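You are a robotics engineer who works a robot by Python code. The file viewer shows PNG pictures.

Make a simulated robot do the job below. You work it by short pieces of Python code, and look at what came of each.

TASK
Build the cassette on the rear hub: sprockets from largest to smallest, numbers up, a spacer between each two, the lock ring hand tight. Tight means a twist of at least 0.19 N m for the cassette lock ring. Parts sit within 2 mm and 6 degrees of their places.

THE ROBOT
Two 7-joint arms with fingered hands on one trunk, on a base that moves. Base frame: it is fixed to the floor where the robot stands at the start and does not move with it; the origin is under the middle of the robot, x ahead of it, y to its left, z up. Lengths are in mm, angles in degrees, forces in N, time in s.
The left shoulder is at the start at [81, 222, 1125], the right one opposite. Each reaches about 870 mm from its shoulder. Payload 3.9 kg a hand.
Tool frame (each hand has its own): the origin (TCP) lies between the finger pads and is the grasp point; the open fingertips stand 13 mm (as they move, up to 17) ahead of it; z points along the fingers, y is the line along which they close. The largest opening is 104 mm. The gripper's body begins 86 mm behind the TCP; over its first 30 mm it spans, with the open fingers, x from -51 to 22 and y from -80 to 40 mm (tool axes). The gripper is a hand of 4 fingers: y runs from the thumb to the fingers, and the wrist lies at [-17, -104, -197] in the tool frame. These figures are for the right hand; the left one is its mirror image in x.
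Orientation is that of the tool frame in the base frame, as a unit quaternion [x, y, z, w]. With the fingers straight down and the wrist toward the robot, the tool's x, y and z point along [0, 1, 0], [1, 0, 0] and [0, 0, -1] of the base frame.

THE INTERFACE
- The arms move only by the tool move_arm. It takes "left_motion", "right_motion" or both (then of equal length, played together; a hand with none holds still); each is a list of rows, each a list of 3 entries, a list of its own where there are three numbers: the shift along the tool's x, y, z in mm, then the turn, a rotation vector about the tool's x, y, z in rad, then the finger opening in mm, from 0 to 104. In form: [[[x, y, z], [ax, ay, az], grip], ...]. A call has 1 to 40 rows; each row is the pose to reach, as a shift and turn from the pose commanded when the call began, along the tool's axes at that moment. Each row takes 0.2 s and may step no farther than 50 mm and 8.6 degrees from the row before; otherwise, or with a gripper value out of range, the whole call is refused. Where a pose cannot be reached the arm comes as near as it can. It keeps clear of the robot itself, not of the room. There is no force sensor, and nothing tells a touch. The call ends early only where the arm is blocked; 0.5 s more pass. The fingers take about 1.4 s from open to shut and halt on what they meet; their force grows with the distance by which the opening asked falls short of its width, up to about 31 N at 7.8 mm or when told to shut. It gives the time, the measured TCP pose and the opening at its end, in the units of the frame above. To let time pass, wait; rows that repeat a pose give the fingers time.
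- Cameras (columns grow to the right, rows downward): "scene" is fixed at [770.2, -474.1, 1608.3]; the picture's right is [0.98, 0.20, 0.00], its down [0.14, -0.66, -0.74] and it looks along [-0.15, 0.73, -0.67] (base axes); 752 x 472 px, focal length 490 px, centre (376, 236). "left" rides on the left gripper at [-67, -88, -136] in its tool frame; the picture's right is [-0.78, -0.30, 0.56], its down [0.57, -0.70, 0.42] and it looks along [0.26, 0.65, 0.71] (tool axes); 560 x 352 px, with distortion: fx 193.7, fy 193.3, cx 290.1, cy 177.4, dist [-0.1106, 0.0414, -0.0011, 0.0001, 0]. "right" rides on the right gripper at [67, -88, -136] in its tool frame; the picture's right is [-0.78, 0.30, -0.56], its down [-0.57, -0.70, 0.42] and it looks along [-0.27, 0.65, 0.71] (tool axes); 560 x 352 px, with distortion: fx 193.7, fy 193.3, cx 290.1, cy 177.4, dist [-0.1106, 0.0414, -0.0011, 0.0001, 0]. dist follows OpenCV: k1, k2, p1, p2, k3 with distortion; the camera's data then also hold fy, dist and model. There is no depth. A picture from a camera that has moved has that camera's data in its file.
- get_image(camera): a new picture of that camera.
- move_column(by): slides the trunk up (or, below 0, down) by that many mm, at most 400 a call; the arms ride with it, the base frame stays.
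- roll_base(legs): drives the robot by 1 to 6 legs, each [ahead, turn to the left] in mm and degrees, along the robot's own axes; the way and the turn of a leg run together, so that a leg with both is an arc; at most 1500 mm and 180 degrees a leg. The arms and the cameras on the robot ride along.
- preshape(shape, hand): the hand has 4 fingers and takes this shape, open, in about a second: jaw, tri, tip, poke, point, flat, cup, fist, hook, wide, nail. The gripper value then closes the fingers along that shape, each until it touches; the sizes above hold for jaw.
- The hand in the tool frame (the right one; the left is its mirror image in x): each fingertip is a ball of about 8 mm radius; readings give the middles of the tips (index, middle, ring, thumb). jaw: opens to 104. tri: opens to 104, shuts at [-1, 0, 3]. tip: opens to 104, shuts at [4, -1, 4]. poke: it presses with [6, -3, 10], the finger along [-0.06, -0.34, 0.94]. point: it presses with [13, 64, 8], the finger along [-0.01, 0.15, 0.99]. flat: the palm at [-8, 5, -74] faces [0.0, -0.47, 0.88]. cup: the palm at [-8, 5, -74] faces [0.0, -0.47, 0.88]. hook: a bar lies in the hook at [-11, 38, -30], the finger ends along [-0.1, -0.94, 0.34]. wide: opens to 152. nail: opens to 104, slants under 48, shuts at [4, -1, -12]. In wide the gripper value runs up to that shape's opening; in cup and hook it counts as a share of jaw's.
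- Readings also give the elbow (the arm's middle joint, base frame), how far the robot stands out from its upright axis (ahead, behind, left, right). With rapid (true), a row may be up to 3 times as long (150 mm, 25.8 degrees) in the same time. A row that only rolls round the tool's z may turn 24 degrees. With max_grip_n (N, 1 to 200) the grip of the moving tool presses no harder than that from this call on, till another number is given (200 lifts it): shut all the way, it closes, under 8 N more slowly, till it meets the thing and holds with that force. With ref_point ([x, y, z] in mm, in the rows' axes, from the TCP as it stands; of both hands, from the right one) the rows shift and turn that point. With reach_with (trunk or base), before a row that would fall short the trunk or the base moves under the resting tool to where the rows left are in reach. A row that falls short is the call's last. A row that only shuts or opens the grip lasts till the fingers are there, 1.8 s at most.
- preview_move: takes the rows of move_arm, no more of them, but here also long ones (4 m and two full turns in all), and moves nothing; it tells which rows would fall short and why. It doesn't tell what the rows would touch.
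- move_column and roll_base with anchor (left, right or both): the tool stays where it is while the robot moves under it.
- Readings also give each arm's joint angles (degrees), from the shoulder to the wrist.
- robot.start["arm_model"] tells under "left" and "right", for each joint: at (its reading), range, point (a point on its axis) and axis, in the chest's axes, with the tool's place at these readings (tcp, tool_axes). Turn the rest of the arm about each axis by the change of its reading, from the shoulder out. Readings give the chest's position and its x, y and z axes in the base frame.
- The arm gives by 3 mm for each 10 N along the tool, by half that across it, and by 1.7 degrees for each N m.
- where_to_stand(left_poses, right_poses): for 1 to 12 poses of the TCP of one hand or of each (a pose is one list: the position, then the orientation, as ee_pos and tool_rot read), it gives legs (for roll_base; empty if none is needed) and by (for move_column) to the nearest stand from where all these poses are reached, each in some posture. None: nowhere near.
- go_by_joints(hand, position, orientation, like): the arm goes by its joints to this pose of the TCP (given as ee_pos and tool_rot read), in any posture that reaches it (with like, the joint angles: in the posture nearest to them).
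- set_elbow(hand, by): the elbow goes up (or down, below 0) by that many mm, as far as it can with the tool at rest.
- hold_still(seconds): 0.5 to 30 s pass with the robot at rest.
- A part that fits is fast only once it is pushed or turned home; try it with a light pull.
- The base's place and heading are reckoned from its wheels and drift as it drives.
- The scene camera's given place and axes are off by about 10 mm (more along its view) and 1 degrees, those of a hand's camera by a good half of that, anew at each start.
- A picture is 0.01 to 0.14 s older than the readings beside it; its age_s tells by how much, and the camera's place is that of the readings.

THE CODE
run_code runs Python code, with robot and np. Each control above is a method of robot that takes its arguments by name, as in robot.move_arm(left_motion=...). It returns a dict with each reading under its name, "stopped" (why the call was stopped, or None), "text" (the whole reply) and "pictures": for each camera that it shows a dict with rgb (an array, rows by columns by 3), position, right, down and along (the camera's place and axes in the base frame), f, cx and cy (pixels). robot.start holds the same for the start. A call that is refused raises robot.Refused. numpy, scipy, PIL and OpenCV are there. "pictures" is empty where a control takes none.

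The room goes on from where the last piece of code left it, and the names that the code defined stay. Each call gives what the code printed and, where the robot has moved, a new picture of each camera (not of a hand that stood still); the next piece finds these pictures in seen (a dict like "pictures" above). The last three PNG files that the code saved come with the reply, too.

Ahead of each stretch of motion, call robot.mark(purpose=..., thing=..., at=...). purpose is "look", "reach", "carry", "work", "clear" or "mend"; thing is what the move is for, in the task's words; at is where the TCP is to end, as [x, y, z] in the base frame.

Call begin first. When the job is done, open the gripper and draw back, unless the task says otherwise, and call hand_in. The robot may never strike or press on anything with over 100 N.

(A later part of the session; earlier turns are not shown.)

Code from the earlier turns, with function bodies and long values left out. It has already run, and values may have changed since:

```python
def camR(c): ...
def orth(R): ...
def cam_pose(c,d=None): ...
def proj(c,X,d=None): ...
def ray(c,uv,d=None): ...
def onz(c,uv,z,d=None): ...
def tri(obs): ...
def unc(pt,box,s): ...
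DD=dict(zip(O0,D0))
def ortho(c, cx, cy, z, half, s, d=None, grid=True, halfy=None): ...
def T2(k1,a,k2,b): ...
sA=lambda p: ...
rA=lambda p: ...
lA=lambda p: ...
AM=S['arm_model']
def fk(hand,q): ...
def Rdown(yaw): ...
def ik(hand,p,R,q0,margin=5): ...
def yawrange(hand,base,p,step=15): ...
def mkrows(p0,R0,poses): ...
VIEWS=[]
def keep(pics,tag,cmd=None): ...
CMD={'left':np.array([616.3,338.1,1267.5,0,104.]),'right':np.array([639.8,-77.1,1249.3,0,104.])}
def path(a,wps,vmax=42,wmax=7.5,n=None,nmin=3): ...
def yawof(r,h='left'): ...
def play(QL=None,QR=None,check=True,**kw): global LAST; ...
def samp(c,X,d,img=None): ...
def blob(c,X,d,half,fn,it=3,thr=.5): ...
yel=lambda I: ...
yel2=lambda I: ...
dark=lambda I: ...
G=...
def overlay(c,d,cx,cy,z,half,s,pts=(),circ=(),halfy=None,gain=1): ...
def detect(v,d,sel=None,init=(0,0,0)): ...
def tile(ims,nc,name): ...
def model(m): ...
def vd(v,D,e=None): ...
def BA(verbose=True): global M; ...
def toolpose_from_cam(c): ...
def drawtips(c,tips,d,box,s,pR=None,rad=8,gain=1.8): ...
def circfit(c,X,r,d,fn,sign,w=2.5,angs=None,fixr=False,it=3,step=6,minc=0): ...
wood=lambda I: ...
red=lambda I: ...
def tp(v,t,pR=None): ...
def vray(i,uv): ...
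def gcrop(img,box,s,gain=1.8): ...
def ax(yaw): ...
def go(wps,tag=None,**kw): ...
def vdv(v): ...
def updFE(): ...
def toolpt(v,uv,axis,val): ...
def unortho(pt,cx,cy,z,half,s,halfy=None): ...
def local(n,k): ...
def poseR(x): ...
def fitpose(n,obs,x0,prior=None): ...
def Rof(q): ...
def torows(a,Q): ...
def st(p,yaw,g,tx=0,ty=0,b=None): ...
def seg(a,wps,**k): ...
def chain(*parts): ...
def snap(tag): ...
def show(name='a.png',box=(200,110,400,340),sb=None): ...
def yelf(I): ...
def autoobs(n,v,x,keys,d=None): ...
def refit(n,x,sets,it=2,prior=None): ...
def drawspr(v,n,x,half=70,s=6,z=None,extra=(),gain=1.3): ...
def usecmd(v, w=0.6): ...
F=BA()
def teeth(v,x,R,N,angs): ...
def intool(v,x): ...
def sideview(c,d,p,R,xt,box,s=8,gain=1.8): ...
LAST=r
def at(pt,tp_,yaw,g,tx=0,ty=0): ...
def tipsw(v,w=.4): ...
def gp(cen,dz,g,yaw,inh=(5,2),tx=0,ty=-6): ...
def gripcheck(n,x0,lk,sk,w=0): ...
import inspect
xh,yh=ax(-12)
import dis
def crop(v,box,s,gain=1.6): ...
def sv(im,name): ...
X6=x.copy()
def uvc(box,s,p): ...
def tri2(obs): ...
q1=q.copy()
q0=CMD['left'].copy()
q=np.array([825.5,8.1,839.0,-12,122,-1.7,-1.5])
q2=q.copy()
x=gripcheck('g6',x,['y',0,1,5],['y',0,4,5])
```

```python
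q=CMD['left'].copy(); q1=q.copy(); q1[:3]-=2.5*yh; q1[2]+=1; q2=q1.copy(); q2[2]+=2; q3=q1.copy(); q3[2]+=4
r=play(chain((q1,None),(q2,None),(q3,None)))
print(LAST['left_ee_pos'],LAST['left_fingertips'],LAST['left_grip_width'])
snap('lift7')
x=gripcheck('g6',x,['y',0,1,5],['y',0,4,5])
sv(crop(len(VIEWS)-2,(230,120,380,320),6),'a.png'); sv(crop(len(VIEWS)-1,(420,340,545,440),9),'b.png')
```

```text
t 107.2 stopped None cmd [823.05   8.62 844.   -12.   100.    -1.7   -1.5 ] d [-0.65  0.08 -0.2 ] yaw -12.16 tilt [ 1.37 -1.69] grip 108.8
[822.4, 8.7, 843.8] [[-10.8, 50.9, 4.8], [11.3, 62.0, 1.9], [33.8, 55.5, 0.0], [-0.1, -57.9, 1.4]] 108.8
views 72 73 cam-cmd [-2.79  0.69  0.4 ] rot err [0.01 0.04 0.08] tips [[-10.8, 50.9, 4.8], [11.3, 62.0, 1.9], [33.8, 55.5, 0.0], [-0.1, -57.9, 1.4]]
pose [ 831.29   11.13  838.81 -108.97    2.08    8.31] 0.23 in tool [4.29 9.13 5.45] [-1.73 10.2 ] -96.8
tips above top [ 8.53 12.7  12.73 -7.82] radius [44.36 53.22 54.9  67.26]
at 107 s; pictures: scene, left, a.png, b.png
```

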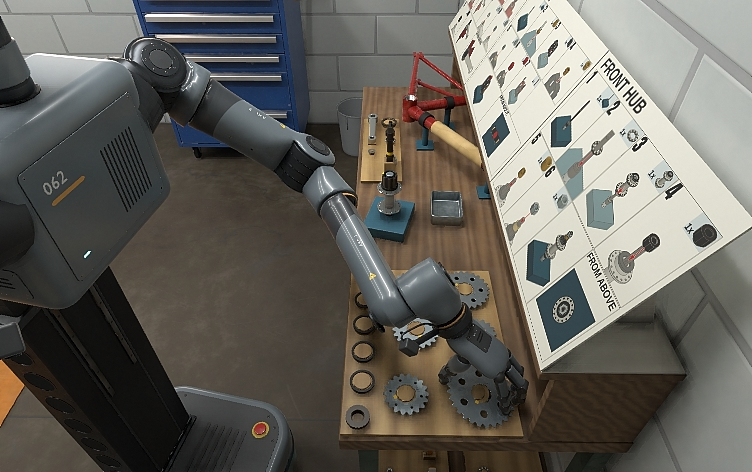

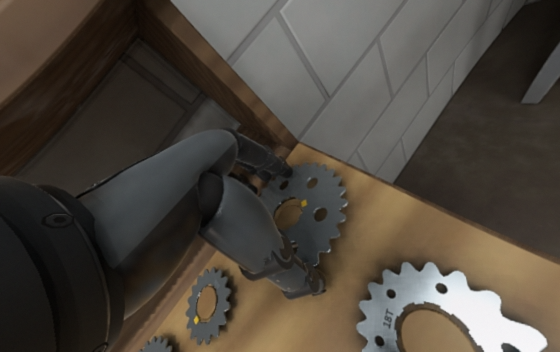

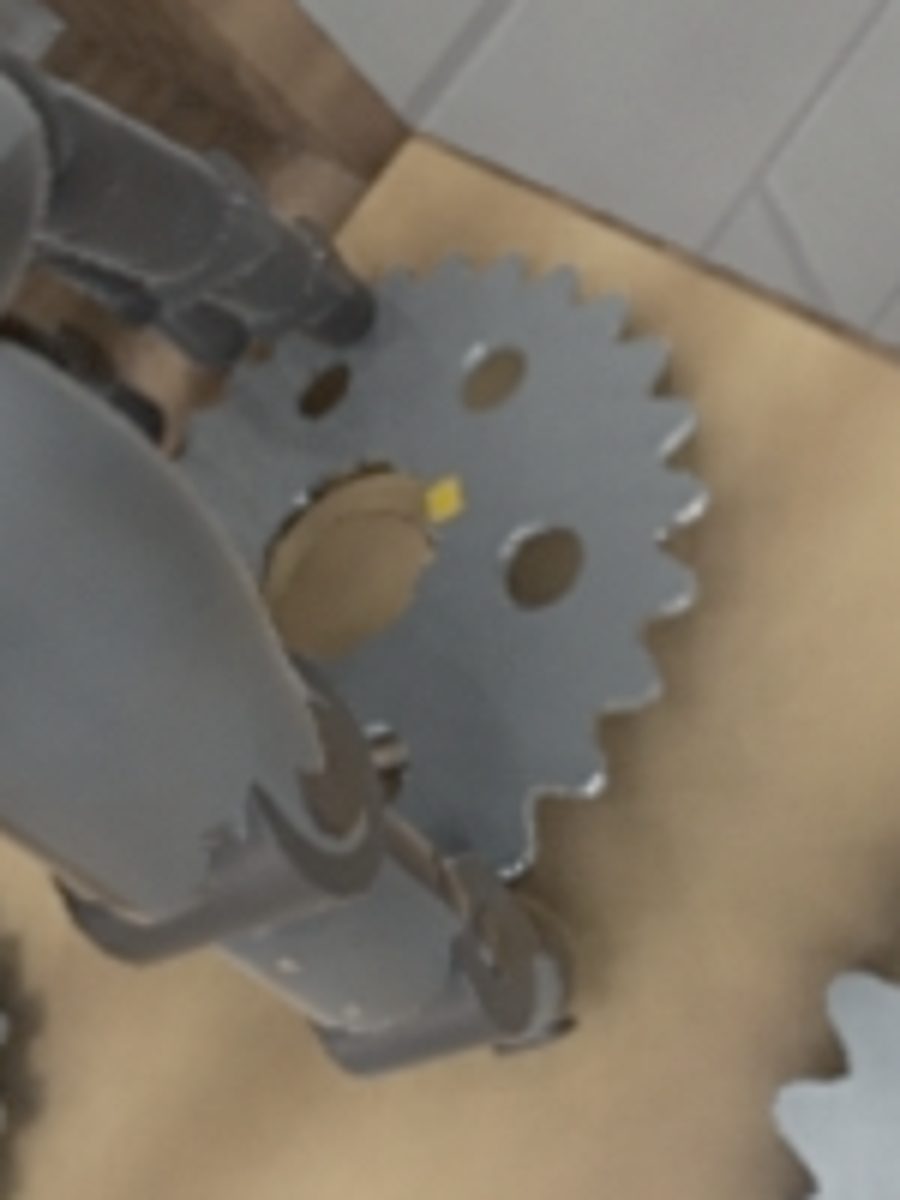

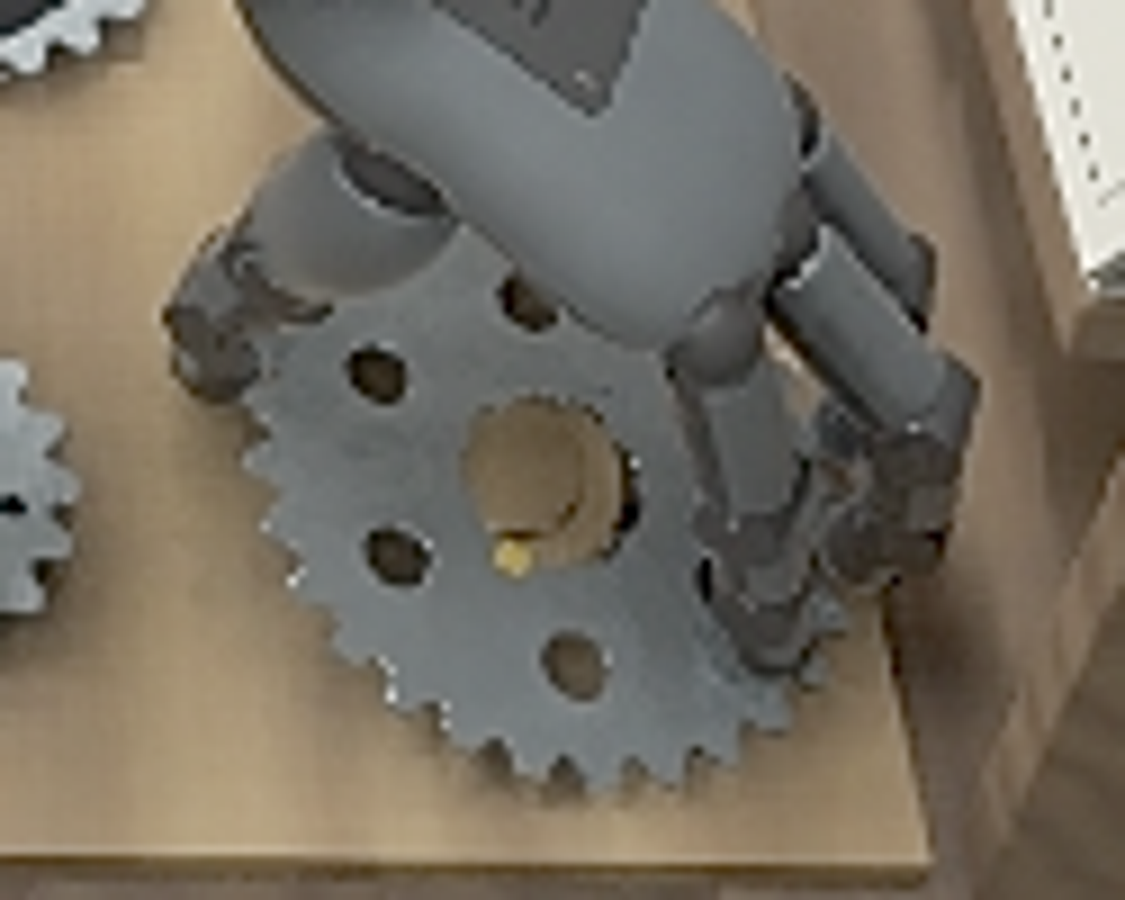

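```python
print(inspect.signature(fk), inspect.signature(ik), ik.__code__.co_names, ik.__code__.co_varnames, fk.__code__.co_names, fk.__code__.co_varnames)
am=robot.start['arm_model']
for h in ('left','right'):
    print(h, {k:v for k,v in am[h].items() if k!='joints'} if isinstance(am[h],dict) else '')
    js=am[h]['joints'] if isinstance(am[h],dict) and 'joints' in am[h] else am[h]
    for j in js: print('  ',j)
print(Rof(np.array([0,0,0,0,0,30,0])))
r=robot.get_image(camera='scene'); print(r['text'])
```

```text
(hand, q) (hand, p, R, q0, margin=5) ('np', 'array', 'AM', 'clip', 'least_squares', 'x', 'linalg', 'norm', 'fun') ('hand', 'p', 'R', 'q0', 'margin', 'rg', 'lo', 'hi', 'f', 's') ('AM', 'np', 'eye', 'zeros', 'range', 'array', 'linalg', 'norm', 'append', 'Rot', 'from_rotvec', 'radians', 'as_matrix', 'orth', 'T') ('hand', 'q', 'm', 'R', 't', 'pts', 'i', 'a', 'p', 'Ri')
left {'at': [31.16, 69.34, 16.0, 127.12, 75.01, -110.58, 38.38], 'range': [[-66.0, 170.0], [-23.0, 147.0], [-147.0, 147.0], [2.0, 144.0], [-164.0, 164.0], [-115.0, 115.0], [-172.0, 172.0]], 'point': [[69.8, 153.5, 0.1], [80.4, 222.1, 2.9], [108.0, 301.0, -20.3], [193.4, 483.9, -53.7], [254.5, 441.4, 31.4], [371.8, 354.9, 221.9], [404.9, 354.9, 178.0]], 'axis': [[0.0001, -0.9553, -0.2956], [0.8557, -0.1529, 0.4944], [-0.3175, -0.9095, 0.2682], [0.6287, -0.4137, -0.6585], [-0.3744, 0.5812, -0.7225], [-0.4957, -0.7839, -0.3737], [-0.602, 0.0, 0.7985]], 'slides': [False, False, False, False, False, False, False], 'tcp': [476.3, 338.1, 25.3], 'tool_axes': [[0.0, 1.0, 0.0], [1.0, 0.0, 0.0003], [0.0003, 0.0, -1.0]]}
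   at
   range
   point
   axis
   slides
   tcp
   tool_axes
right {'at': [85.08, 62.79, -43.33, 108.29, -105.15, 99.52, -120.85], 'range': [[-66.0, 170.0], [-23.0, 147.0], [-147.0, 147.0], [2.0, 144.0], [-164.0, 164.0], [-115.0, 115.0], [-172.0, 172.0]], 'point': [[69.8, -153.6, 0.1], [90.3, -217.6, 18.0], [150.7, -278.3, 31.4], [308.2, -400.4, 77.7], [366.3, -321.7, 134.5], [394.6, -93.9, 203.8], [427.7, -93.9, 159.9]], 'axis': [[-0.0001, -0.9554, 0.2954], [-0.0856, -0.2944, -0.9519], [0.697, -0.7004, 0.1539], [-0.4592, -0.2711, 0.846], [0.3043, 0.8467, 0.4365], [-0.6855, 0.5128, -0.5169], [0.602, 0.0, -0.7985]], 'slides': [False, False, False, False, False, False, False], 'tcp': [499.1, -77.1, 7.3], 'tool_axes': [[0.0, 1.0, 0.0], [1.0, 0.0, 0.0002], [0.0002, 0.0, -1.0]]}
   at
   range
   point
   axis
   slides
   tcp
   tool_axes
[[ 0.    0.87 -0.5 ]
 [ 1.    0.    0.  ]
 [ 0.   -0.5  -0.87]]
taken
at 107 s; pictures: none, as the robot has not moved
```

```python
from scipy.optimize import least_squares
from scipy.spatial.transform import Rotation as Rot
o=fk('left',np.array(LAST['left_joint angles'])); print([np.round(a,1) for a in o], LAST['left_ee_pos'], LAST['chest position'])
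def Rpin(psi,beta,up=True,roll=0):
    # hand points along psi, pitched down by beta; up: thumb on top
    if up: return Rof(np.array([0,0,0,psi+180,0,90-beta,0]))
    return Rof(np.array([0,0,0,psi,0,-(90-beta),0]))
rng=np.random.default_rng(0)
def Rz(a): return Rot.from_euler('z',a,degrees=True).as_matrix()
def sols(hand,p,R,chest=(138.4,0,1241.5),head=0,n=12,seeds=()):
    pc=Rz(head).T@(np.array(p)-np.array(chest)); Rc=Rz(head).T@R
    rg=np.array(AM[hand]['range']); out=[]
    for k in range(n+len(seeds)):
        q0=np.array(seeds[k],float) if k<len(seeds) else rg[:,0]+(rg[:,1]-rg[:,0])*(0.15+0.7*rng.random(7))
        s=ik(hand,pc,Rc,q0)
        out.append(s)
    return out
s=sols('left',(800,0,850),Rpin(45,42),n=2); print(s)
```

```text
[array([ 682.2,    8.6, -396.8]), array([[ 0.2,  1. ,  0. ],
       [ 1. , -0.2, -0. ],
       [-0. ,  0. , -1. ]]), array([[  69.8,  153.5,    0.1],
       [  85.1,  220.9,    6.6],
       [ 149.7,  245.6,  -45.8],
       [ 311.7,  275.8, -167. ],
       [ 394.6,  206.4, -200.2],
       [ 578.9,   52.9, -203.9],
       [ 612.3,   44.7, -246.8]])] [822.4, 8.7, 843.8] [138.8, -0.4, 1239.9]
[(array([  82.58,   -5.36, -136.42,    8.95,  -42.91,   65.73,   74.04]), np.float64(0.01136018412186748)), (array([  82.75,  -18.  ,  142.  ,    7.  , -136.75,  -66.86, -105.34]), np.float64(37.12672876913157))]
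at 107 s; pictures: none, as the robot has not moved
```

```python
import time
def mkfk(hand):
    m=AM[hand]; P=np.array(m['point']); A=np.array(m['axis']); A=A/np.linalg.norm(A,axis=1)[:,None]; q0=np.array(m['at']); tcp=np.array(m['tcp']); T=np.array(m['tool_axes']).T
    U,_,Vt=np.linalg.svd(T); T=U@Vt
    K=[np.array([[0,-a[2],a[1]],[a[2],0,-a[0]],[-a[1],a[0],0]]) for a in A]; K2=[k@k for k in K]
    def f(q):
        R=np.eye(3); t=np.zeros(3); pts=np.zeros((7,3)); axs=np.zeros((7,3)); th=np.radians(q-q0)
        for i in range(7):
            pts[i]=R@P[i]+t; axs[i]=R@A[i]
            Ri=np.eye(3)+np.sin(th[i])*K[i]+(1-np.cos(th[i]))*K2[i]
            t=t+R@(P[i]-Ri@P[i]); R=R@Ri
        return R@tcp+t,R@T,pts,axs
    return f
FK={h:mkfk(h) for h in ('left','right')}
RG={h:np.array(AM[h]['range']) for h in ('left','right')}
def ik2(hand,p,R,q,it=80,mid=0.0):
    rg=RG[hand]; q=np.array(q,float); c=rg.mean(1); w=(rg[:,1]-rg[:,0])/2
    for k in range(it):
        t,Rq,pts,axs=FK[hand](q)
        e=np.r_[(p-t)/200,Rot.from_matrix(R@Rq.T).as_rotvec()]
        J=np.vstack([np.cross(axs,t-pts).T/200,axs.T])
        Ji=J.T@np.linalg.inv(J@J.T+1e-3*np.eye(6))
        dq=Ji@e
        if mid and k<it-10:
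            g=-((q-c)/w)**5*mid; dq+=(np.eye(7)-Ji@J)@g
        n=np.abs(dq).max()
        if n>0.3: dq*=0.3/n
        q=np.clip(q+np.degrees(dq),rg[:,0]+2,rg[:,1]-2)
        if not mid and n<1e-4: break
    t,Rq,pts,axs=FK[hand](q)
    err=np.linalg.norm(p-t)+200*np.linalg.norm(Rot.from_matrix(R@Rq.T).as_rotvec())
    return q,err,float(np.minimum(q-rg[:,0],rg[:,1]-q).min()),pts
CH=np.array([138.4,0,1241.5])
def best(hand,p,R,chest=CH,head=0,n=8):
    pc=Rz(head).T@(np.array(p,float)-chest); Rc=Rz(head).T@R; rg=RG[hand]; out=[]
    for k in range(n):
        q0=np.array([40,40,0,70,0,0,0.])+np.array([30,25,70,30,130,70,140])*(2*rng.random(7)-1)
        q,err,mg,pts=ik2(hand,pc,Rc,q0,it=45,mid=0.5)
        if err<2: out.append((mg,q,Rz(head)@pts[3]+chest))
    out.sort(key=lambda a:-a[0]); return out
hubp=np.array([586.5,430,0])
t0=time.time()
for hand in ('left','right'):
  for up in (True,False):
    for psi in (-90,-60,-30,0,30,60,90):
        d=np.array([np.cos(np.radians(psi)),np.sin(np.radians(psi)),0]); p=hubp-42*d+[0,0,930]
        o=best(hand,p,Rpin(psi,-5,up),n=6)
        print(hand,'thumb up' if up else 'thumb dn',psi, (round(o[0][0]),np.round(o[0][1]),np.round(o[0][2])) if o else None)
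print(time.time()-t0)
```

```text
left thumb up -90 (13, array([  29.,   71.,  -66.,   32.,  -25.,  102., -140.]), array([ 323.,  478., 1153.]))
left thumb up -60 (44, array([ -22.,   72.,   -7.,   71.,  -33.,   70., -116.]), array([ 164.,  496., 1153.]))
left thumb up -30 (32, array([-34.,  32.,  29.,  97., -78.,  60., -81.]), array([  64.,  376., 1038.]))
left thumb up 0 (23, array([ -43.,   16.,   26.,  118., -110.,   37.,  -46.]), array([  17.,  297., 1029.]))
left thumb up 30 (14, array([-36.,  52., -19., 130., -34., -58., -90.]), array([  75.,  433., 1087.]))
left thumb up 60 (23, array([-13.,  29., -27., 117., -39., -92., -90.]), array([166., 351., 984.]))
left thumb up 90 (17, array([  6.,  -6.,  -4.,  90., -64., -98., -92.]), array([265., 187., 959.]))
left thumb dn -90 None
left thumb dn -60 None
left thumb dn -30 (22, array([-14.,  34.,  -1.,  60.,   7.,  93.,  40.]), array([ 167.,  384., 1003.]))
left thumb dn 0 (37, array([-29.,  26.,  -4.,  88.,  22.,  73.,   6.]), array([  87.,  340., 1003.]))
left thumb dn 30 (37, array([-29.,  24., -16., 101.,  46.,  76., -39.]), array([ 84., 327., 998.]))
left thumb dn 60 (29, array([-18.,   6., -14.,  95.,  46.,  84., -66.]), array([140., 244., 959.]))
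left thumb dn 90 (13, array([  3.,  -6.,  -2.,  75.,  43., 102., -84.]), array([251., 190., 956.]))
right thumb up -90 None
right thumb up -60 None
right thumb up -30 None
right thumb up 0 None
right thumb up 30 None
right thumb up 60 (16, array([ 63.,  -7., -97.,  72.,  -1., -37., -99.]), array([ 448., -114., 1096.]))
right thumb up 90 (22, array([  77.,   -1., -107.,   62.,   11.,    6., -108.]), array([ 485., -124., 1158.]))
right thumb dn -90 None
right thumb dn -60 None
right thumb dn -30 None
right thumb dn 0 None
right thumb dn 30 None
right thumb dn 60 None
right thumb dn 90 None
2.0762295722961426
at 107 s; pictures: none, as the robot has not moved
```

```python
def dv(a): return np.array([np.cos(np.radians(a)),np.sin(np.radians(a)),0])
C6=np.array([831.3,11.1,838.8])
for psi in (-20,-5,10,25):
  for beta in (35,45):
    p=C6+45*dv(160)+[0,0,8]
    o=best('left',p,Rpin(psi,beta,True),n=14)
    seenq=[]
    for mg,q,e in o:
        k=(np.sign(q[5]),np.sign(q[6]))
        if k in seenq: continue
        seenq.append(k); print(psi,beta,round(mg),np.round(q),np.round(e))
print('right')
for yaw in (30,45,60):
  for tl in (15,25,35):
    R=Rof(np.array([0,0,0,yaw,0,-tl,0])); tip=np.array([870,-16,840]); p=tip-R@np.array([13,63,0])
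    o=best('right',p,R,n=10)
    seenq=[]
    for mg,q,e in o:
        k=(np.sign(q[5]),np.sign(q[6]))
        if k in seenq: continue
        seenq.append(k); print(yaw,tl,round(mg),np.round(q),np.round(e),np.round(p))
print(LAST['right_joint angles'])
```

```text
-20 35 56 [  73.   33.  -89.   66. -102.   51.   33.] [ 501.  293. 1191.]
-20 35 50 [  71.   35.  -93.   87.   61.  -53. -122.] [ 496.  306. 1184.]
-20 45 51 [ 73.  28. -86.  55. -95.  62.  23.] [ 505.  267. 1184.]
-20 45 39 [  71.   30.  -87.   79.   73.  -64. -133.] [ 501.  281. 1178.]
-5 35 52 [  73.   29.  -87.   63. -108.   56.   51.] [ 505.  273. 1185.]
-5 35 51 [  64.   30.  -84.   84.   53.  -64. -109.] [ 488.  291. 1147.]
-5 35 2 [ 28. -21.  11.  77. 159.  82.  -2.] [ 352.  112. 1011.]
-5 45 48 [  70.   27.  -85.   76.   71.  -67. -118.] [ 501.  267. 1170.]
-5 45 48 [ 75.  25. -89.  53. -94.  62.  39.] [ 509.  250. 1189.]
10 35 49 [ 74.  26. -96.  80.  62. -62. -90.] [ 507.  258. 1184.]
10 35 47 [  76.   24.  -90.   58. -107.   59.   67.] [ 510.  243. 1191.]
10 45 45 [  70.   23.  -84.   72.   70.  -70. -104.] [ 502.  249. 1164.]
10 45 44 [ 76.  21. -89.  48. -94.  64.  54.] [ 510.  230. 1188.]
25 35 43 [ 70.  20. -88.  71.  58. -71. -81.] [ 501.  233. 1156.]
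25 35 41 [  79.   18.  -94.   49. -103.   62.   79.] [ 512.  209. 1195.]
25 45 42 [ 69.  19. -81.  65.  67. -73. -92.] [ 500.  227. 1153.]
25 45 39 [ 75.  17. -86.  41. -97.  67.  67.] [ 508.  209. 1179.]
right
30 15 56 [ 40.  33. -61.  76.  24. -27.  37.] [ 416. -336. 1064.] [824. -58. 824.]
30 15 37 [  75.   39. -103.   63. -127.    7. -129.] [ 497. -316. 1206.] [824. -58. 824.]
30 25 57 [ 39.  34. -66.  67. -19. -10.  81.] [ 408. -340. 1058.] [827. -56. 813.]
30 25 35 [ 22.  12. -28.  75.  23. -26.  -3.] [ 349. -260.  987.] [827. -56. 813.]
30 25 33 [  23.   10.  -10.   60. -123.   26.  131.] [ 355. -257.  990.] [827. -56. 813.]
30 25 20 [  51.   39.  -69.   64. -144.    8. -143.] [ 448. -349. 1116.] [827. -56. 813.]
30 35 40 [ 24.  17. -38.  62. -13.  -0.  43.] [ 354. -281.  994.] [832. -53. 804.]
30 35 40 [ 24.  17. -36.  59. -30.   3.  58.] [ 354. -278.  993.] [832. -53. 804.]
30 35 35 [ 21.  12. -29.  71.  29. -11.  -8.] [ 341. -262.  984.] [832. -53. 804.]
45 15 54 [ 42.  31. -51.  71.  64. -30. -14.] [ 428. -326. 1070.] [836. -68. 824.]
45 15 39 [  36.   16.  -15.   48. -112.   42.  121.] [ 412. -274. 1033.] [836. -68. 824.]
45 15 34 [  79.   37. -113.   71.  115.    4.  -12.] [ 503. -305. 1218.] [836. -68. 824.]
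45 25 62 [ 54.  39. -83.  70.  70.   2.   4.] [ 454. -346. 1122.] [839. -66. 813.]
45 25 42 [ 31.  19. -27.  68.  65. -32. -40.] [ 390. -287. 1019.] [839. -66. 813.]
45 35 56 [ 44.  33. -74.  58.  37.  16.  25.] [ 428. -329. 1071.] [843. -62. 804.]
45 35 41 [ 30.  18. -24.  63.  89. -27. -66.] [ 387. -286. 1016.] [843. -62. 804.]
60 15 48 [ 52.  26. -48.  50.  99. -42. -57.] [ 465. -292. 1103.] [851. -75. 824.]
60 15 27 [ 59.  27. -85.  29. -20.  39.  85.] [ 476. -281. 1116.] [851. -75. 824.]
60 25 39 [ 45.  16. -20.  43.  89. -49. -74.] [ 448. -261. 1068.] [853. -72. 813.]
60 25 24 [ 56.  24. -87.  26.   2.  41.  66.] [ 466. -272. 1096.] [853. -72. 813.]
[-35.6, 59.6, 63.6, 139.1, -111.8, 96.0, -141.9]
at 107 s; pictures: none, as the robot has not moved
```

```python
def rows_of(hand,Q):
    q0=CMD[hand]; R0=Rof(q0); out=[]
    for q in Q:
        out.append([[float(a) for a in R0.T@(q[:3]-q0[:3])],[float(a) for a in Rot.from_matrix(R0.T@Rof(q)).as_rotvec()],float(min(q[4],104))])
    return out
def pv(hand,Q):
    r=robot.preview_move(**{hand+'_motion':rows_of(hand,Q)}); return r['text']
def qp(p,psi,beta,g,ty=0): return np.array([p[0],p[1],p[2],psi-180,g,90-beta,ty],float)
for psi in (-10,5,20):
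    P=C6+45*dv(165)+[0,0,8]
    Q=[np.array([815,10,880,-15,104,0,0.]),np.array([790,15,905,-60,104,5,0.]),np.array([765,25,912,-110,104,20,0.]),qp((765,28,912),psi,42,104),qp(P,psi,42,20),
       qp(P+[-10,0,40],psi,10,0),qp((730,120,960),psi,-5,0),qp((640,300,1000),psi-35,-5,0),qp(hubp-43*dv(psi-71)+[0,0,1000],psi-71,-5,0),qp(hubp-43*dv(psi-71)+[0,0,926],psi-71,-5,0)]
    print(psi,pv('left',Q))
```

```text
-10 every row is in reach
left fingertips at the last pose, as now bent (base frame): [[591.0, 465.0, 875.0], [569.0, 464.0, 864.0], [546.0, 463.0, 871.0], [578.0, 477.0, 983.0]]
5 every row is in reach
left fingertips at the last pose, as now bent (base frame): [[582.0, 465.0, 875.0], [561.0, 458.0, 864.0], [539.0, 451.0, 871.0], [566.0, 473.0, 983.0]]
20 every row is in reach
left fingertips at the last pose, as now bent (base frame): [[573.0, 463.0, 875.0], [554.0, 451.0, 864.0], [535.0, 439.0, 871.0], [556.0, 467.0, 983.0]]
at 107 s; pictures: scene
```

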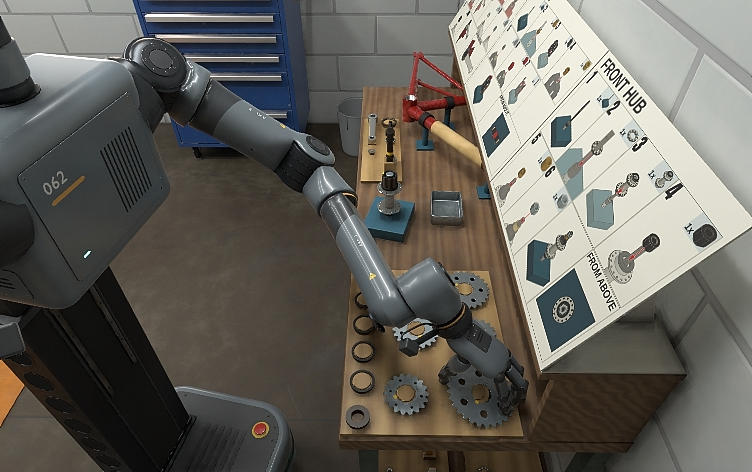

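```python
q0=CMD['left'].copy(); q0[4]=116
W=[np.array([820,9,868,-14,112,-1,-1.]),np.array([800,12,900,-55,106,6,0.]),np.array([775,20,913,-115,104,25,0.]),np.array([760,26,918,-185,104,48,0.])]
QL=chain((q0,None),(W,dict(vmax=25,wmax=8.0)))
print(len(QL)); print(np.round(QL[::3],1))
robot.mark(purpose='mend',thing='largest sprocket',at=[760.,26.,918.])
r=play(QL)
r=robot.preshape(shape='tri',hand='left'); LAST=r; CMD['left'][4]=104
print(r['text'])
snap('tri')
sv(crop(len(VIEWS)-1,(370,250,560,440),6),'b.png'); sv(crop(len(VIEWS)-2,(120,60,480,352),3.5),'a.png')
```

```text
26
[[ 823.1    8.6  844.   -12.   116.    -1.7   -1.5]
 [ 814.     9.8  883.3  -23.1  104.     0.7   -0.5]
 [ 803.8   11.3  896.8  -46.1  104.     4.3   -0.1]
 [ 793.5   13.6  904.5  -69.2  104.     9.7    0. ]
 [ 783.1   17.   909.7  -92.2  104.    17.2    0. ]
 [ 774.9   20.   913.  -115.3  104.    25.1    0. ]
 [ 768.7   22.3  915.4 -138.3  104.    32.6    0. ]
 [ 763.6   24.3  917.3 -161.4  104.    40.1    0. ]
 [ 760.3   25.8  918.  -182.3  104.    47.1    0. ]]
t 113.3 stopped None cmd [ 760.   26.  918. -185.  104.   48.    0.] d [-2.1 -0.3 -0.3] yaw 174.59 tilt [42.3 -4. ] grip 104.8
time_s: 114.2
left_ee_pos: [758.1, 25.7, 918.0]
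left_tool_rot: [-0.616, 0.675, -0.3, 0.273]
left_grip_width: 101.6
left_shape: tri
left_fingertips: [[-11.5, 59.2, 2.9], [11.4, 60.5, 4.2], [30.0, -6.7, -49.3], [-0.5, -59.7, 0.5]]
left_joint angles: [69.9, 36.3, -78.8, 94.8, 66.1, -75.3, -110.2]
left_elbow: [494.3, 311.9, 1181.4]
right_ee_pos: [468.6, -398.7, 1120.7]
right_tool_rot: [0.866, 0.501, 0.001, 0.001]
right_grip_width: 103.7
right_shape: jaw
right_fingertips: [[12.4, 58.7, 2.8], [-10.9, 60.1, 4.6], [-34.8, 59.6, 0.8], [0.3, -59.6, 1.6]]
right_joint angles: [-35.6, 59.5, 63.5, 139.1, -111.9, 95.9, -141.9]
right_elbow: [91.6, -478.0, 1147.1]
trunk travel left (down, up): [-695.0, 245.0]
robot x, y, heading: [138.5, -1.4, -0.0]
stands out: [674.0, 235.0, 375.0, 540.0]
chest position: [138.2, -0.5, 1242.4]
chest axes: [[1.0, -0.001, -0.0001], [0.001, 1.0, 0.0001], [0.0001, -0.0001, 1.0]]
views 74 75 cam-cmd [-2.74 -1.06  0.4 ] rot err [-0.08  0.17  0.2 ] tips [[-11.5, 59.2, 2.9], [11.4, 60.5, 4.2], [30.0, -6.7, -49.3], [-0.5, -59.7, 0.5]]
at 114 s; pictures: scene, left, b.png, a.png
```

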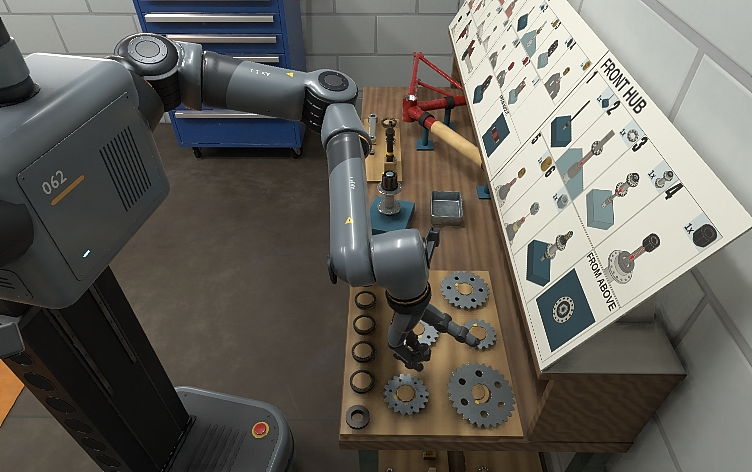

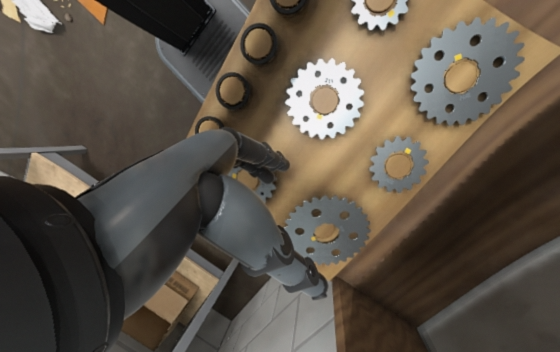

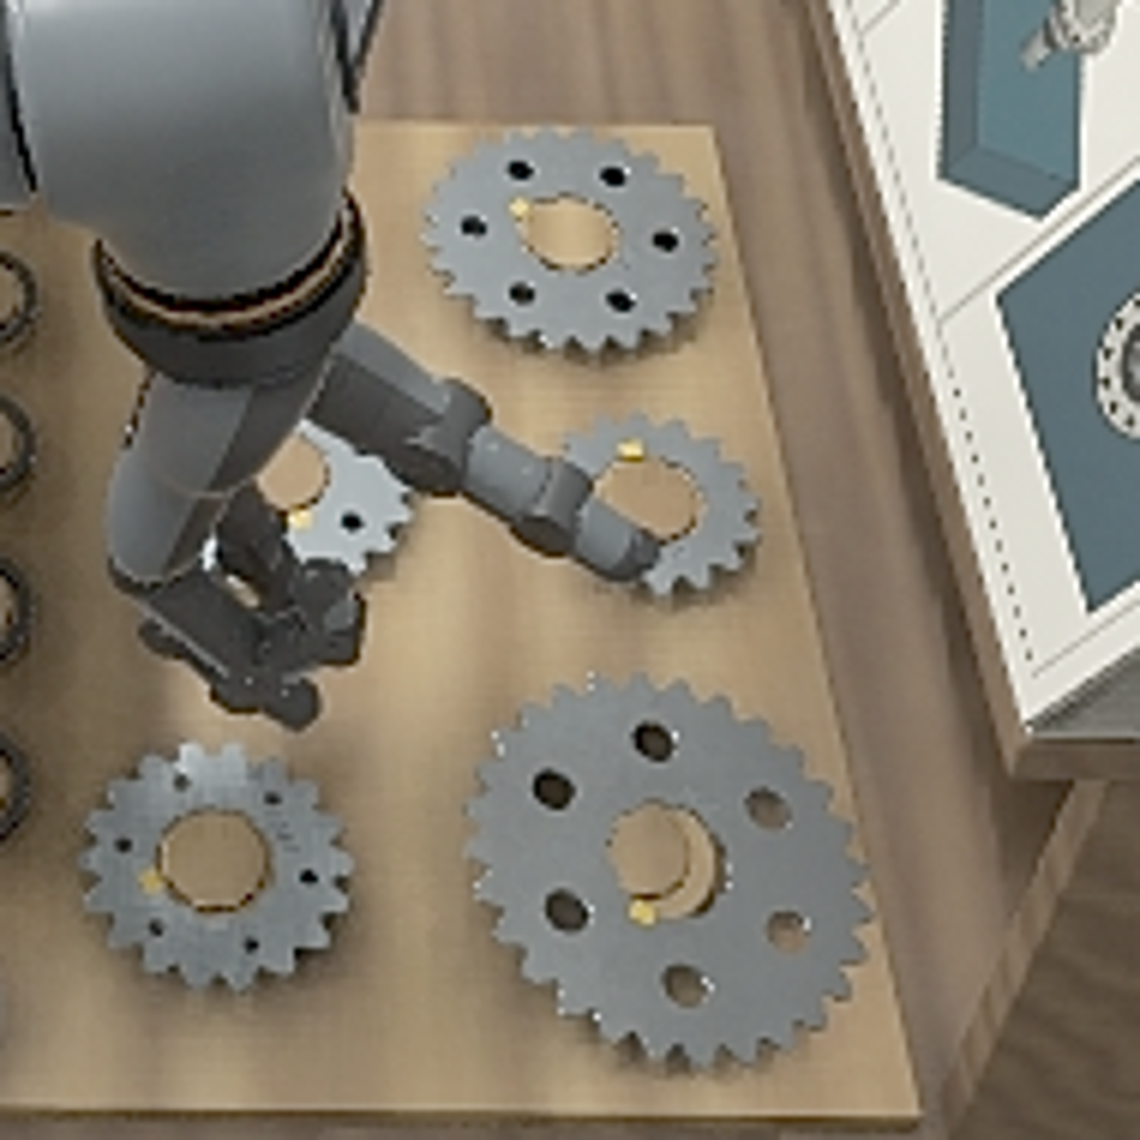

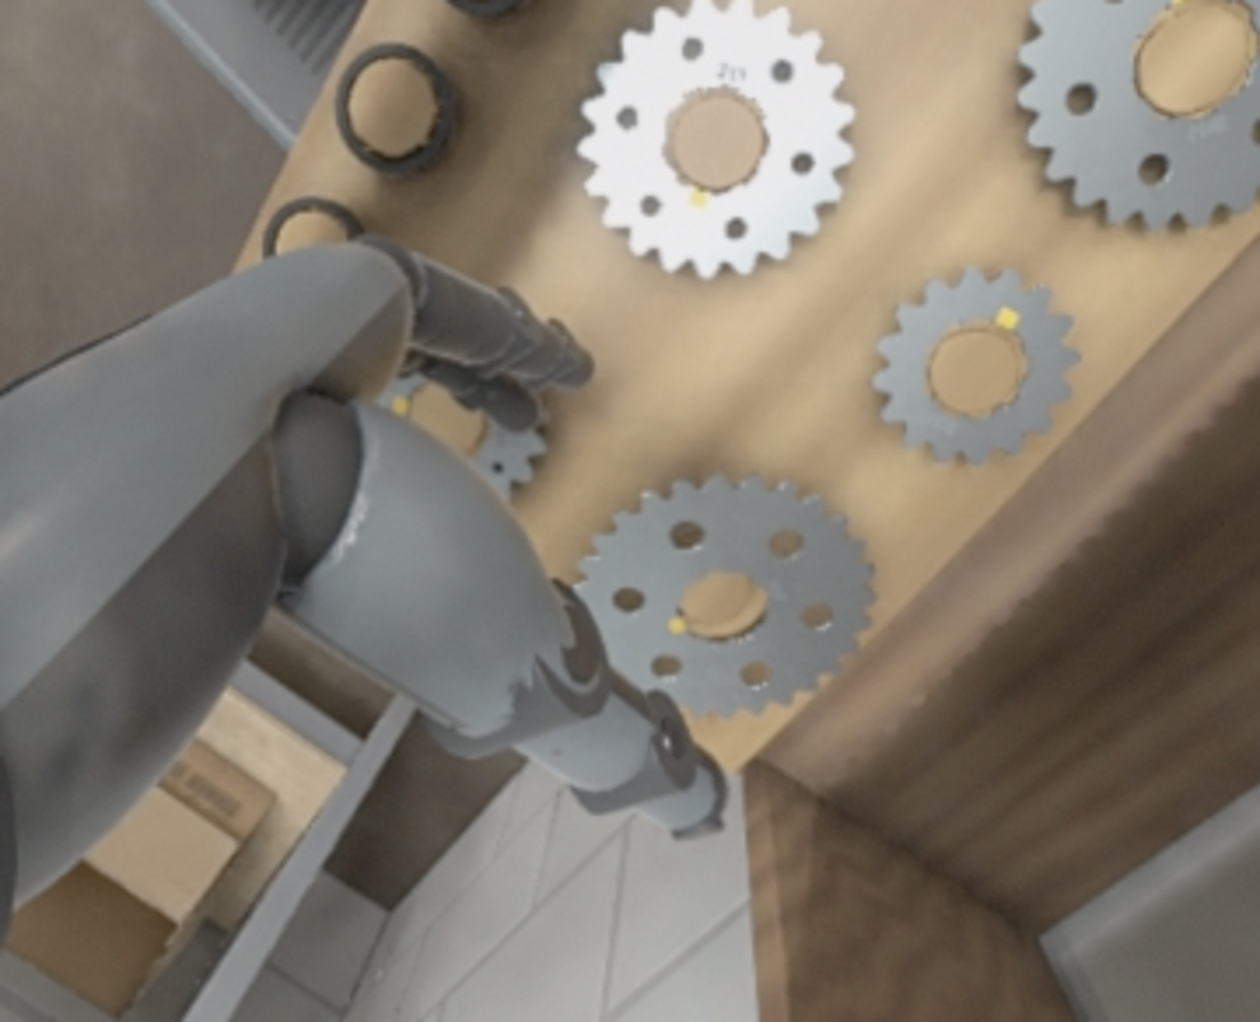

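```python
vl,vs=VIEWS[74],VIEWS[75]
usecmd(vl,0.6)
x=refit('g6',x.copy(),[(vl,['y',0,1,2,3,4,5]),(vs,['y',0,1,2,3,4,5])],3); print(x)
XS={}
for n,k in (('g5',156.8),('g4',-58.2),('g3',-148.1)):
    x0=np.r_[F[n]+[-2,0,0],k,0,0]
    sets={'g5':[(vl,['y',0,1,2,3,4,5]),(vs,['y',0,1,2,3,4,5])],'g4':[(vl,['y',0,1,2,3,4,5]),(vs,['y',0])],'g3':[(vs,['y',0,1,2,3,4,5])]}[n]
    try:
        o=refit(n,x0,sets,3); print(n,o,F[n])
    except Exception as e: print(n,e)
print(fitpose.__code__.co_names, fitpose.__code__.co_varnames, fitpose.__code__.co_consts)
```

```text
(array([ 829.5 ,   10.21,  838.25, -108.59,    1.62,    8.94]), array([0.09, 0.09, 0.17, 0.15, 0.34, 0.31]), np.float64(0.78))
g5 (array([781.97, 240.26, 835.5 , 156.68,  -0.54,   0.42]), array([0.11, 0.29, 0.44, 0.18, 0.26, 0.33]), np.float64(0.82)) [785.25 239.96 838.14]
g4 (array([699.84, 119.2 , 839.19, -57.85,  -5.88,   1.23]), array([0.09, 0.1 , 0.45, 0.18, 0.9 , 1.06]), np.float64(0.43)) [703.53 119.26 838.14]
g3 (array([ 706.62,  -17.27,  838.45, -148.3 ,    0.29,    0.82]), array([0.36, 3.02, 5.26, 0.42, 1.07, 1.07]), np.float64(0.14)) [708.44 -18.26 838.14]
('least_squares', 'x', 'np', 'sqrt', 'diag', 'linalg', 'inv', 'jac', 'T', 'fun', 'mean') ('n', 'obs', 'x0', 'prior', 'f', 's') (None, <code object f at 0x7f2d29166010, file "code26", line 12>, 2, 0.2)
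at 114 s; pictures: none, as the robot has not moved
```

```python
o=autoobs('g5',vl,np.r_[782,240.2,838,156.7,0,0],['y',0])
print([[type(a) if isinstance(a,dict) else a for a in t] for t in o])
print(vl.keys(), vl['e0'], vl.get('e'), vl['se'], DD)
dis.dis(vd); dis.dis(poseR)
```

```text
[[<class 'dict'>, array([-1.55, -2.47,  3.41, -0.02,  0.01,  0.01]), 'y', array([457.74,  57.12])], [<class 'dict'>, array([-1.55, -2.47,  3.41, -0.02,  0.01,  0.01]), 0, array([438.68,  54.98])]]
dict_keys(['cam', 'tag', 'c', 'cmd', 'r', 'e0', 'se']) [ 1.09  0.61 -0.68] None 0.5 {'scene': array([-12.8 ,  -7.34,  27.55,  -0.01,  -0.01,  -0.01]), 'right': array([-2.2 ,  4.69,  2.81, -0.01,  0.  , -0.  ]), 'left': array([-2.83, -2.71,  2.85, -0.02,  0.01,  0.01])}
 15           RESUME                   0

 16           LOAD_GLOBAL              0 (np)
              LOAD_ATTR                3 (array + NULL|self)
              LOAD_FAST                1 (D)
              LOAD_GLOBAL              4 (float)
              CALL                     2
              LOAD_ATTR                7 (copy + NULL|self)
              CALL                     0
              STORE_FAST               3 (d)

 17           LOAD_FAST                2 (e)
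              POP_JUMP_IF_NONE        48 (to L1)
              LOAD_FAST                3 (d)
              LOAD_CONST               0 (None)
              LOAD_CONST               1 (3)
              COPY                     3
              COPY                     3
              COPY                     3
              BINARY_SLICE
              LOAD_GLOBAL              9 (orth + NULL)
              LOAD_GLOBAL             11 (camR + NULL)
              LOAD_FAST                0 (v)
              LOAD_CONST               2 ('c')
              BINARY_SUBSCR
              CALL                     1
              CALL                     1
              LOAD_ATTR               12 (T)
              LOAD_FAST                2 (e)
              BINARY_OP                4 (@)
              BINARY_OP               13 (+=)
              SWAP                     4
              SWAP                     3
              SWAP                     2
              STORE_SLICE

 18   L1:     LOAD_FAST                3 (d)
              RETURN_VALUE
 10           RESUME                   0
              LOAD_GLOBAL              0 (Rot)
              LOAD_ATTR                3 (from_rotvec + NULL|self)
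              LOAD_GLOBAL              4 (np)
              LOAD_ATTR                7 (radians + NULL|self)
              LOAD_FAST                0 (x)
              LOAD_CONST               1 (4)
              BINARY_SUBSCR
              LOAD_FAST                0 (x)
              LOAD_CONST               2 (5)
              BINARY_SUBSCR
              LOAD_CONST               3 (0)
              BUILD_LIST               3
              CALL                     1
              CALL                     1
              LOAD_ATTR                9 (as_matrix + NULL|self)
              CALL                     0
              LOAD_GLOBAL              0 (Rot)
              LOAD_ATTR               11 (from_euler + NULL|self)
              LOAD_CONST               4 ('z')
              LOAD_FAST                0 (x)
              LOAD_CONST               5 (3)
              BINARY_SUBSCR
              LOAD_CONST               6 (True)
              LOAD_CONST               7 (('degrees',))
              CALL_KW                  3
              LOAD_ATTR                9 (as_matrix + NULL|self)
              CALL                     0
              BINARY_OP                4 (@)
              RETURN_VALUE
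at 114 s; pictures: none, as the robot has not moved
```

```python
def brief(f):
    out=[]
    for ins in dis.get_instructions(f):
        if ins.opname in('RESUME','PUSH_NULL','CACHE','PRECALL','COPY_FREE_VARS','MAKE_CELL'): continue
        out.append(ins.argrepr if ins.opname.startswith('LOAD') else (ins.opname[:8].lower()+(':'+ins.argrepr if ins.argrepr else '')))
    print(f.__name__,':',' '.join(out),'\n')
for f in (autoobs,usecmd,toolpose_from_cam,snap,play,blob): brief(f)
```

```text
autoobs : d pop_jump:to L1 vdv + NULL v call jump_for:to L2 d store_fa:d poseR + NULL x call store_fa:R build_li store_fa:out keys get_iter for_iter:to L6 store_fa:k x None 3 binary_s R local + NULL n, k call binary_o:@ binary_o:+ store_fa:X k 'y' compare_:bool(==) pop_jump:to L4 blob + NULL v 'c' binary_s X, d 4.3 yelf 0.6 ('thr',) call_kw 0 binary_s store_fa:Y jump_for:to L5 blob + NULL v 'c' binary_s X, d G n binary_s 'hr' binary_s 2.6 binary_o:+ dark call 0 binary_s store_fa:Y out append + NULL|self v 'c' binary_s d, k proj + NULL v 'c' binary_s Y, d call 0 binary_s build_tu call pop_top jump_bac:to L3 end_for pop_top out return_v 

usecmd : toolpose_from_cam + NULL v 'c' binary_s call unpack_s store_fa:pc, _ 1 w binary_o:- v 'e0' binary_s binary_o:* w, v 'cmd' binary_s None 3 binary_s BIAS binary_o:+ pc binary_o:- binary_o:* binary_o:+ v 'e0' store_su 0.5 v 'se' store_su return_c:None 

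toolpose_from_cam : orth + NULL camR + NULL c call call RM T binary_o:@ store_fa:R np array + NULL|self c 'position' binary_s call R TM binary_o:@ binary_o:- R build_tu return_v 

snap : robot get_image + NULL|self 'left' ('camera',) call_kw store_fa:l robot get_image + NULL|self 'scene' ('camera',) call_kw store_fa:s l 'pictures' binary_s 'left' binary_s store_fa:cl, s 'pictures' binary_s 'scene' binary_s store_fa:cs toolpose_from_cam + NULL cl call unpack_s store_fa:pc, Rc np array + NULL|self LAST 'left_ee_pos' binary_s call store_fa:pm VIEWS append + NULL|self dict + NULL 'left' tag, cl CMD 'left' binary_s copy + NULL|self call LAST items + NULL|self call get_iter k v swap build_ma swap get_iter for_iter:to L3 unpack_s store_fa:k, v k ('pictures', 'text') contains pop_jump:to L2 jump_bac:to L1 k, v map_add jump_bac:to L1 end_for pop_top swap store_fa:v store_fa:k pm, pc binary_o:- 2 binary_o:/ 0.7 ('cam', 'tag', 'c', 'cmd', 'r', 'e0', 'se') call_kw call pop_top VIEWS append + NULL|self dict + NULL 'scene' tag, cs CMD 'left' binary_s copy + NULL|self call ('cam', 'tag', 'c', 'cmd') call_kw call pop_top print + NULL 'views' len + NULL VIEWS call 2 binary_o:- len + NULL VIEWS call 1 binary_o:- 'cam-cmd' pc CMD 'left' binary_s None 3 binary_s binary_o:- 'rot err' np degrees + NULL|self Rot from_matrix + NULL|self Rof + NULL CMD 'left' binary_s call T Rc binary_o:@ call as_rotvec + NULL|self call call 'tips' LAST 'left_fingertips' binary_s call pop_top return_c:None swap pop_top swap store_fa:v store_fa:k reraise 

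play : build_ma store_fa:a QL pop_jump:to L1 torows + NULL CMD 'left' binary_s QL call a 'left_motion' store_su QR pop_jump:to L2 torows + NULL CMD 'right' binary_s QR call a 'right_motion' store_su check to_bool pop_jump:to L3 robot preview_move () build_ma a dict_mer call_fun 'text' binary_s store_fa:t 'fall short' t contains pop_jump:to L3 RuntimeError + NULL t call raise_va robot move_arm () build_ma a dict_mer kw dict_mer call_fun store_fa:r, r store_gl:LAST QL pop_jump:to L4 np array + NULL|self QL -1 binary_s float call CMD 'left' store_su QR pop_jump:to L5 np array + NULL|self QR -1 binary_s float call CMD 'right' store_su LOG append + NULL|self CMD 'left' binary_s copy + NULL|self call r items + NULL|self call get_iter k v swap build_ma swap get_iter for_iter:to L8 unpack_s store_fa:k, v k ('pictures', 'text') contains pop_jump:to L7 jump_bac:to L6 k, v map_add jump_bac:to L6 end_for pop_top swap store_fa:v store_fa:k build_tu call pop_top yawof + NULL r call unpack_s store_fa:y, tl print + NULL 't' r 'time_s' binary_s 'stopped' r 'stopped' binary_s 'cmd' CMD 'left' binary_s 'd' np array + NULL|self r 'left_ee_pos' binary_s call CMD 'left' binary_s None 3 binary_s binary_o:- 'yaw %.2f' y binary_o:% 'tilt' tl 'grip' r 'left_grip_width' binary_s call pop_top r return_v swap pop_top swap store_fa:v store_fa:k reraise 

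blob : np array + NULL|self X float call store_fa:X range + NULL it call get_iter extended for_iter:to L2 store_fa:i np arange + NULL|self half unary_ne half 0.01 binary_o:+ 0.25 call store_fa:g np meshgrid + NULL|self g, g 'ij' ('indexing',) call_kw unpack_s store_fa:A, B fn samp + NULL c, X np stack + NULL|self A, B 0 A binary_o:* build_li -1 call binary_o:+ d call call store_fa:w, A A binary_o:* B, B binary_o:* binary_o:+ half, half binary_o:* compare_:<= store_fa:m m, A A binary_o:* B, B binary_o:* binary_o:+ half 0.85 binary_o:* 2 binary_o:** compare_:> binary_o:& store_fa:ring np median + NULL|self w, ring binary_s call store_fa:lo np percentile + NULL|self w, m binary_s 97 call store_fa:hi np clip + NULL|self w, lo binary_o:- hi, lo binary_o:- 1e-06 binary_o:+ binary_o:/ thr binary_o:- 0.3 binary_o:/ 0.5 binary_o:+ 0 1 call m binary_o:* store_fa:w X None 2 copy copy copy binary_s w, A binary_o:* sum + NULL|self call w sum + NULL|self call binary_o:/ w, B binary_o:* sum + NULL|self call w sum + NULL|self call binary_o:/ build_li binary_o:+= swap swap swap store_sl extended jump_bac:to L1 end_for pop_top X hi lo binary_o:- np sqrt + NULL|self w sum + NULL|self call 16 binary_o:/ np pi binary_o:/ call build_tu return_v
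at 114 s; pictures: none, as the robot has not moved
```

```python
TC=np.array([720,110,0.])
TRAY=np.array([-2.,0.5,0.])
def trayT(X,t=None):
    t=TRAY if t is None else t
    return Rz(t[2])@(np.array(X)-TC)+TC+[t[0],t[1],0]
def fname(n,k): return ('y'+n[1]) if k=='y' else 'h%s%d'%(n[1],k)
def featobs(v,X,n,k,d):
    if k=='y': Y,con,rad=blob(v['c'],X,d,4.3,yelf,thr=0.6)
    else: Y,con,rad=blob(v['c'],X,d,G[n]['hr']+2.6,dark)
    return proj(v['c'],Y,d)[0],con,rad,np.linalg.norm(Y-X)
def joint(views,fixed,free,x0=None,n=None,it=2,sp=0.8,sr=0.2,verbose=True,tprior=None):
    # views: list of view dicts; fixed[i]: {sprocket:keys}; free[i]: keys of the free sprocket n
    global TRAY
    hv=[i for i,v in enumerate(views) if v['cam']!='scene']
    D0=[vdv(v) for v in views]
    z=np.r_[TRAY,np.zeros(6*len(hv)),x0 if x0 is not None else []]
    def dof(i,z):
        if i not in hv: return D0[i]
        j=3+6*hv.index(i); return D0[i]+np.r_[z[j:j+3],np.radians(z[j+3:j+6])]
    def pt(ob,z):
        i,m,k,uv=ob
        if m is None: x=z[-6:]; return x[:3]+poseR(x)@local(n,k)
        return trayT(F[fname(m,k)],z[:3])
    T0=TRAY.copy()
    for _ in range(it):
        obs=[]
        for i,v in enumerate(views):
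            lst=[(m,k) for m,ks in fixed[i].items() for k in ks]+[(None,k) for k in (free[i] if free else [])]
            for m,k in lst:
                X=pt((i,m,k,None),z); uv,con,rad,mv=featobs(v,X,m or n,k,dof(i,z)); obs.append((i,m,k,uv))
        def f(z):
            r=[(proj(views[o[0]]['c'],pt(o,z),dof(o[0],z))[0]-o[3])/0.2 for o in obs]
            pr=[(z[:3]-T0)/(np.array([5,5,1]) if tprior is None else tprior)]+[z[3+6*j:9+6*j]/np.array([sp]*3+[sr]*3) for j in range(len(hv))]
            return np.concatenate(r+pr)
        s=least_squares(f,z,loss='soft_l1',f_scale=1.5); z=s.x
    res=f(z)[:2*len(obs)].reshape(-1,2)*0.2; sd=np.sqrt(np.diag(np.linalg.inv(s.jac.T@s.jac)))
    TRAY=z[:3].copy()
    for i in hv: views[i]['d']=dof(i,z)
    if verbose:
        print('tray',z[:3],'rms',np.sqrt((res**2).mean()).round(2),'bad',[(o[0],o[1],o[2],np.round(r,1)) for o,r in zip(obs,res) if np.abs(r).max()>0.6])
        for j,i in enumerate(hv): print(' view err',z[3+6*j:9+6*j])
        if x0 is not None: print(' pose',z[-6:],'sd',sd[-6:])
    return z[-6:] if x0 is not None else None
A6=['y',0,1,2,3,4,5]
x=joint([vl,vs],[{'g5':A6,'g4':A6,'g2':['y'],'g1':['y']},{'g5':A6,'g3':A6,'g2':['y'],'g4':['y',0]}],[A6,A6],np.array([829.5,10.2,838.3,-108.6,1.6,8.9]),'g6')
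print(G)
```

```text
tray [-1.62  1.12 -0.11] rms 0.19 bad [(1, 'g5', 'y', array([-0.7, -0.2])), (1, 'g4', 'y', array([0.3, 0.8]))]
 view err [ 1.    1.2  -1.68 -0.06  0.29  0.1 ]
 pose [ 831.2    10.65  839.24 -108.7     1.9     8.59] sd [0.13 0.21 0.38 0.17 0.37 0.36]
{'g6': {'R': 60, 'rh': 37.5, 'hr': 6.2}, 'g5': {'R': 52, 'rh': 33, 'hr': 4.5}, 'g4': {'R': 45, 'rh': 30, 'hr': 3.5}, 'g3': {'R': 39.5, 'rh': 27, 'hr': 2.3}, 'g2': {'R': 35}, 'g1': {'R': 31}}
at 114 s; pictures: none, as the robot has not moved
```

```python
def handpose(v):
    # true tool pose from the fitted hand view
    p,R=toolpose_from_cam(v['c']); Rc=orth(camR(v['c']))
    d=v['d'] if 'd' in v else vdv(v); dd=d-DD[v['cam']]
    dR=Rc@Rot.from_rotvec(dd[3:]).as_matrix()@Rc.T; cpos=np.array(v['c']['position'])
    return cpos+Rc@dd[:3]+dR@(p-cpos),dR@R
p,R=handpose(vl); print(p, p-CMD['left'][:3])
def planeview(vs,p,R,xt,ys=(-80,80),zs=(-110,25),s=7,gain=2.2):
    # resample the picture on the tool plane x=xt: columns = tool z, rows = tool y
    zz=np.arange(zs[0],zs[1],1/s); yy=np.arange(ys[0],ys[1],1/s)
    Zg,Yg=np.meshgrid(zz,yy); P=p+np.stack([np.full_like(Zg,xt),Yg,Zg],-1)@R.T
    uv=proj(vs['c'],P.reshape(-1,3),vs.get('d',vdv(vs)))
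    import cv2
    im=cv2.remap(vs['c']['rgb'],uv[:,0].reshape(Zg.shape).astype('f4'),uv[:,1].reshape(Zg.shape).astype('f4'),cv2.INTER_CUBIC)
    im=np.clip(im.astype(float)*gain,0,255).astype('u1').copy()
    for z_ in range(-200,100,10):
        if zs[0]<=z_<zs[1]:
            c=int((z_-zs[0])*s); cv2.line(im,(c,0),(c,im.shape[0]),(255,255,0) if z_%50==0 else (0,160,160),1); cv2.putText(im,str(z_),(c+2,12),0,0.4,(255,0,0),1)
    for y_ in range(-200,200,10):
        if ys[0]<=y_<ys[1]:
            c=int((y_-ys[0])*s); cv2.line(im,(0,c),(im.shape[1],c),(255,255,0) if y_%50==0 else (0,160,160),1); cv2.putText(im,str(y_),(2,c-2),0,0.4,(255,0,0),1)
    return im
sv(planeview(vs,p,R,33),'a.png'); sv(planeview(vl,p,R,-11.5,ys=(-10,80),zs=(-90,25),s=9,gain=1.6),'b.png')
```

```text
[760.47  26.44 919.4 ] [0.47 0.44 1.4 ]
at 114 s; pictures: a.png, b.png
```

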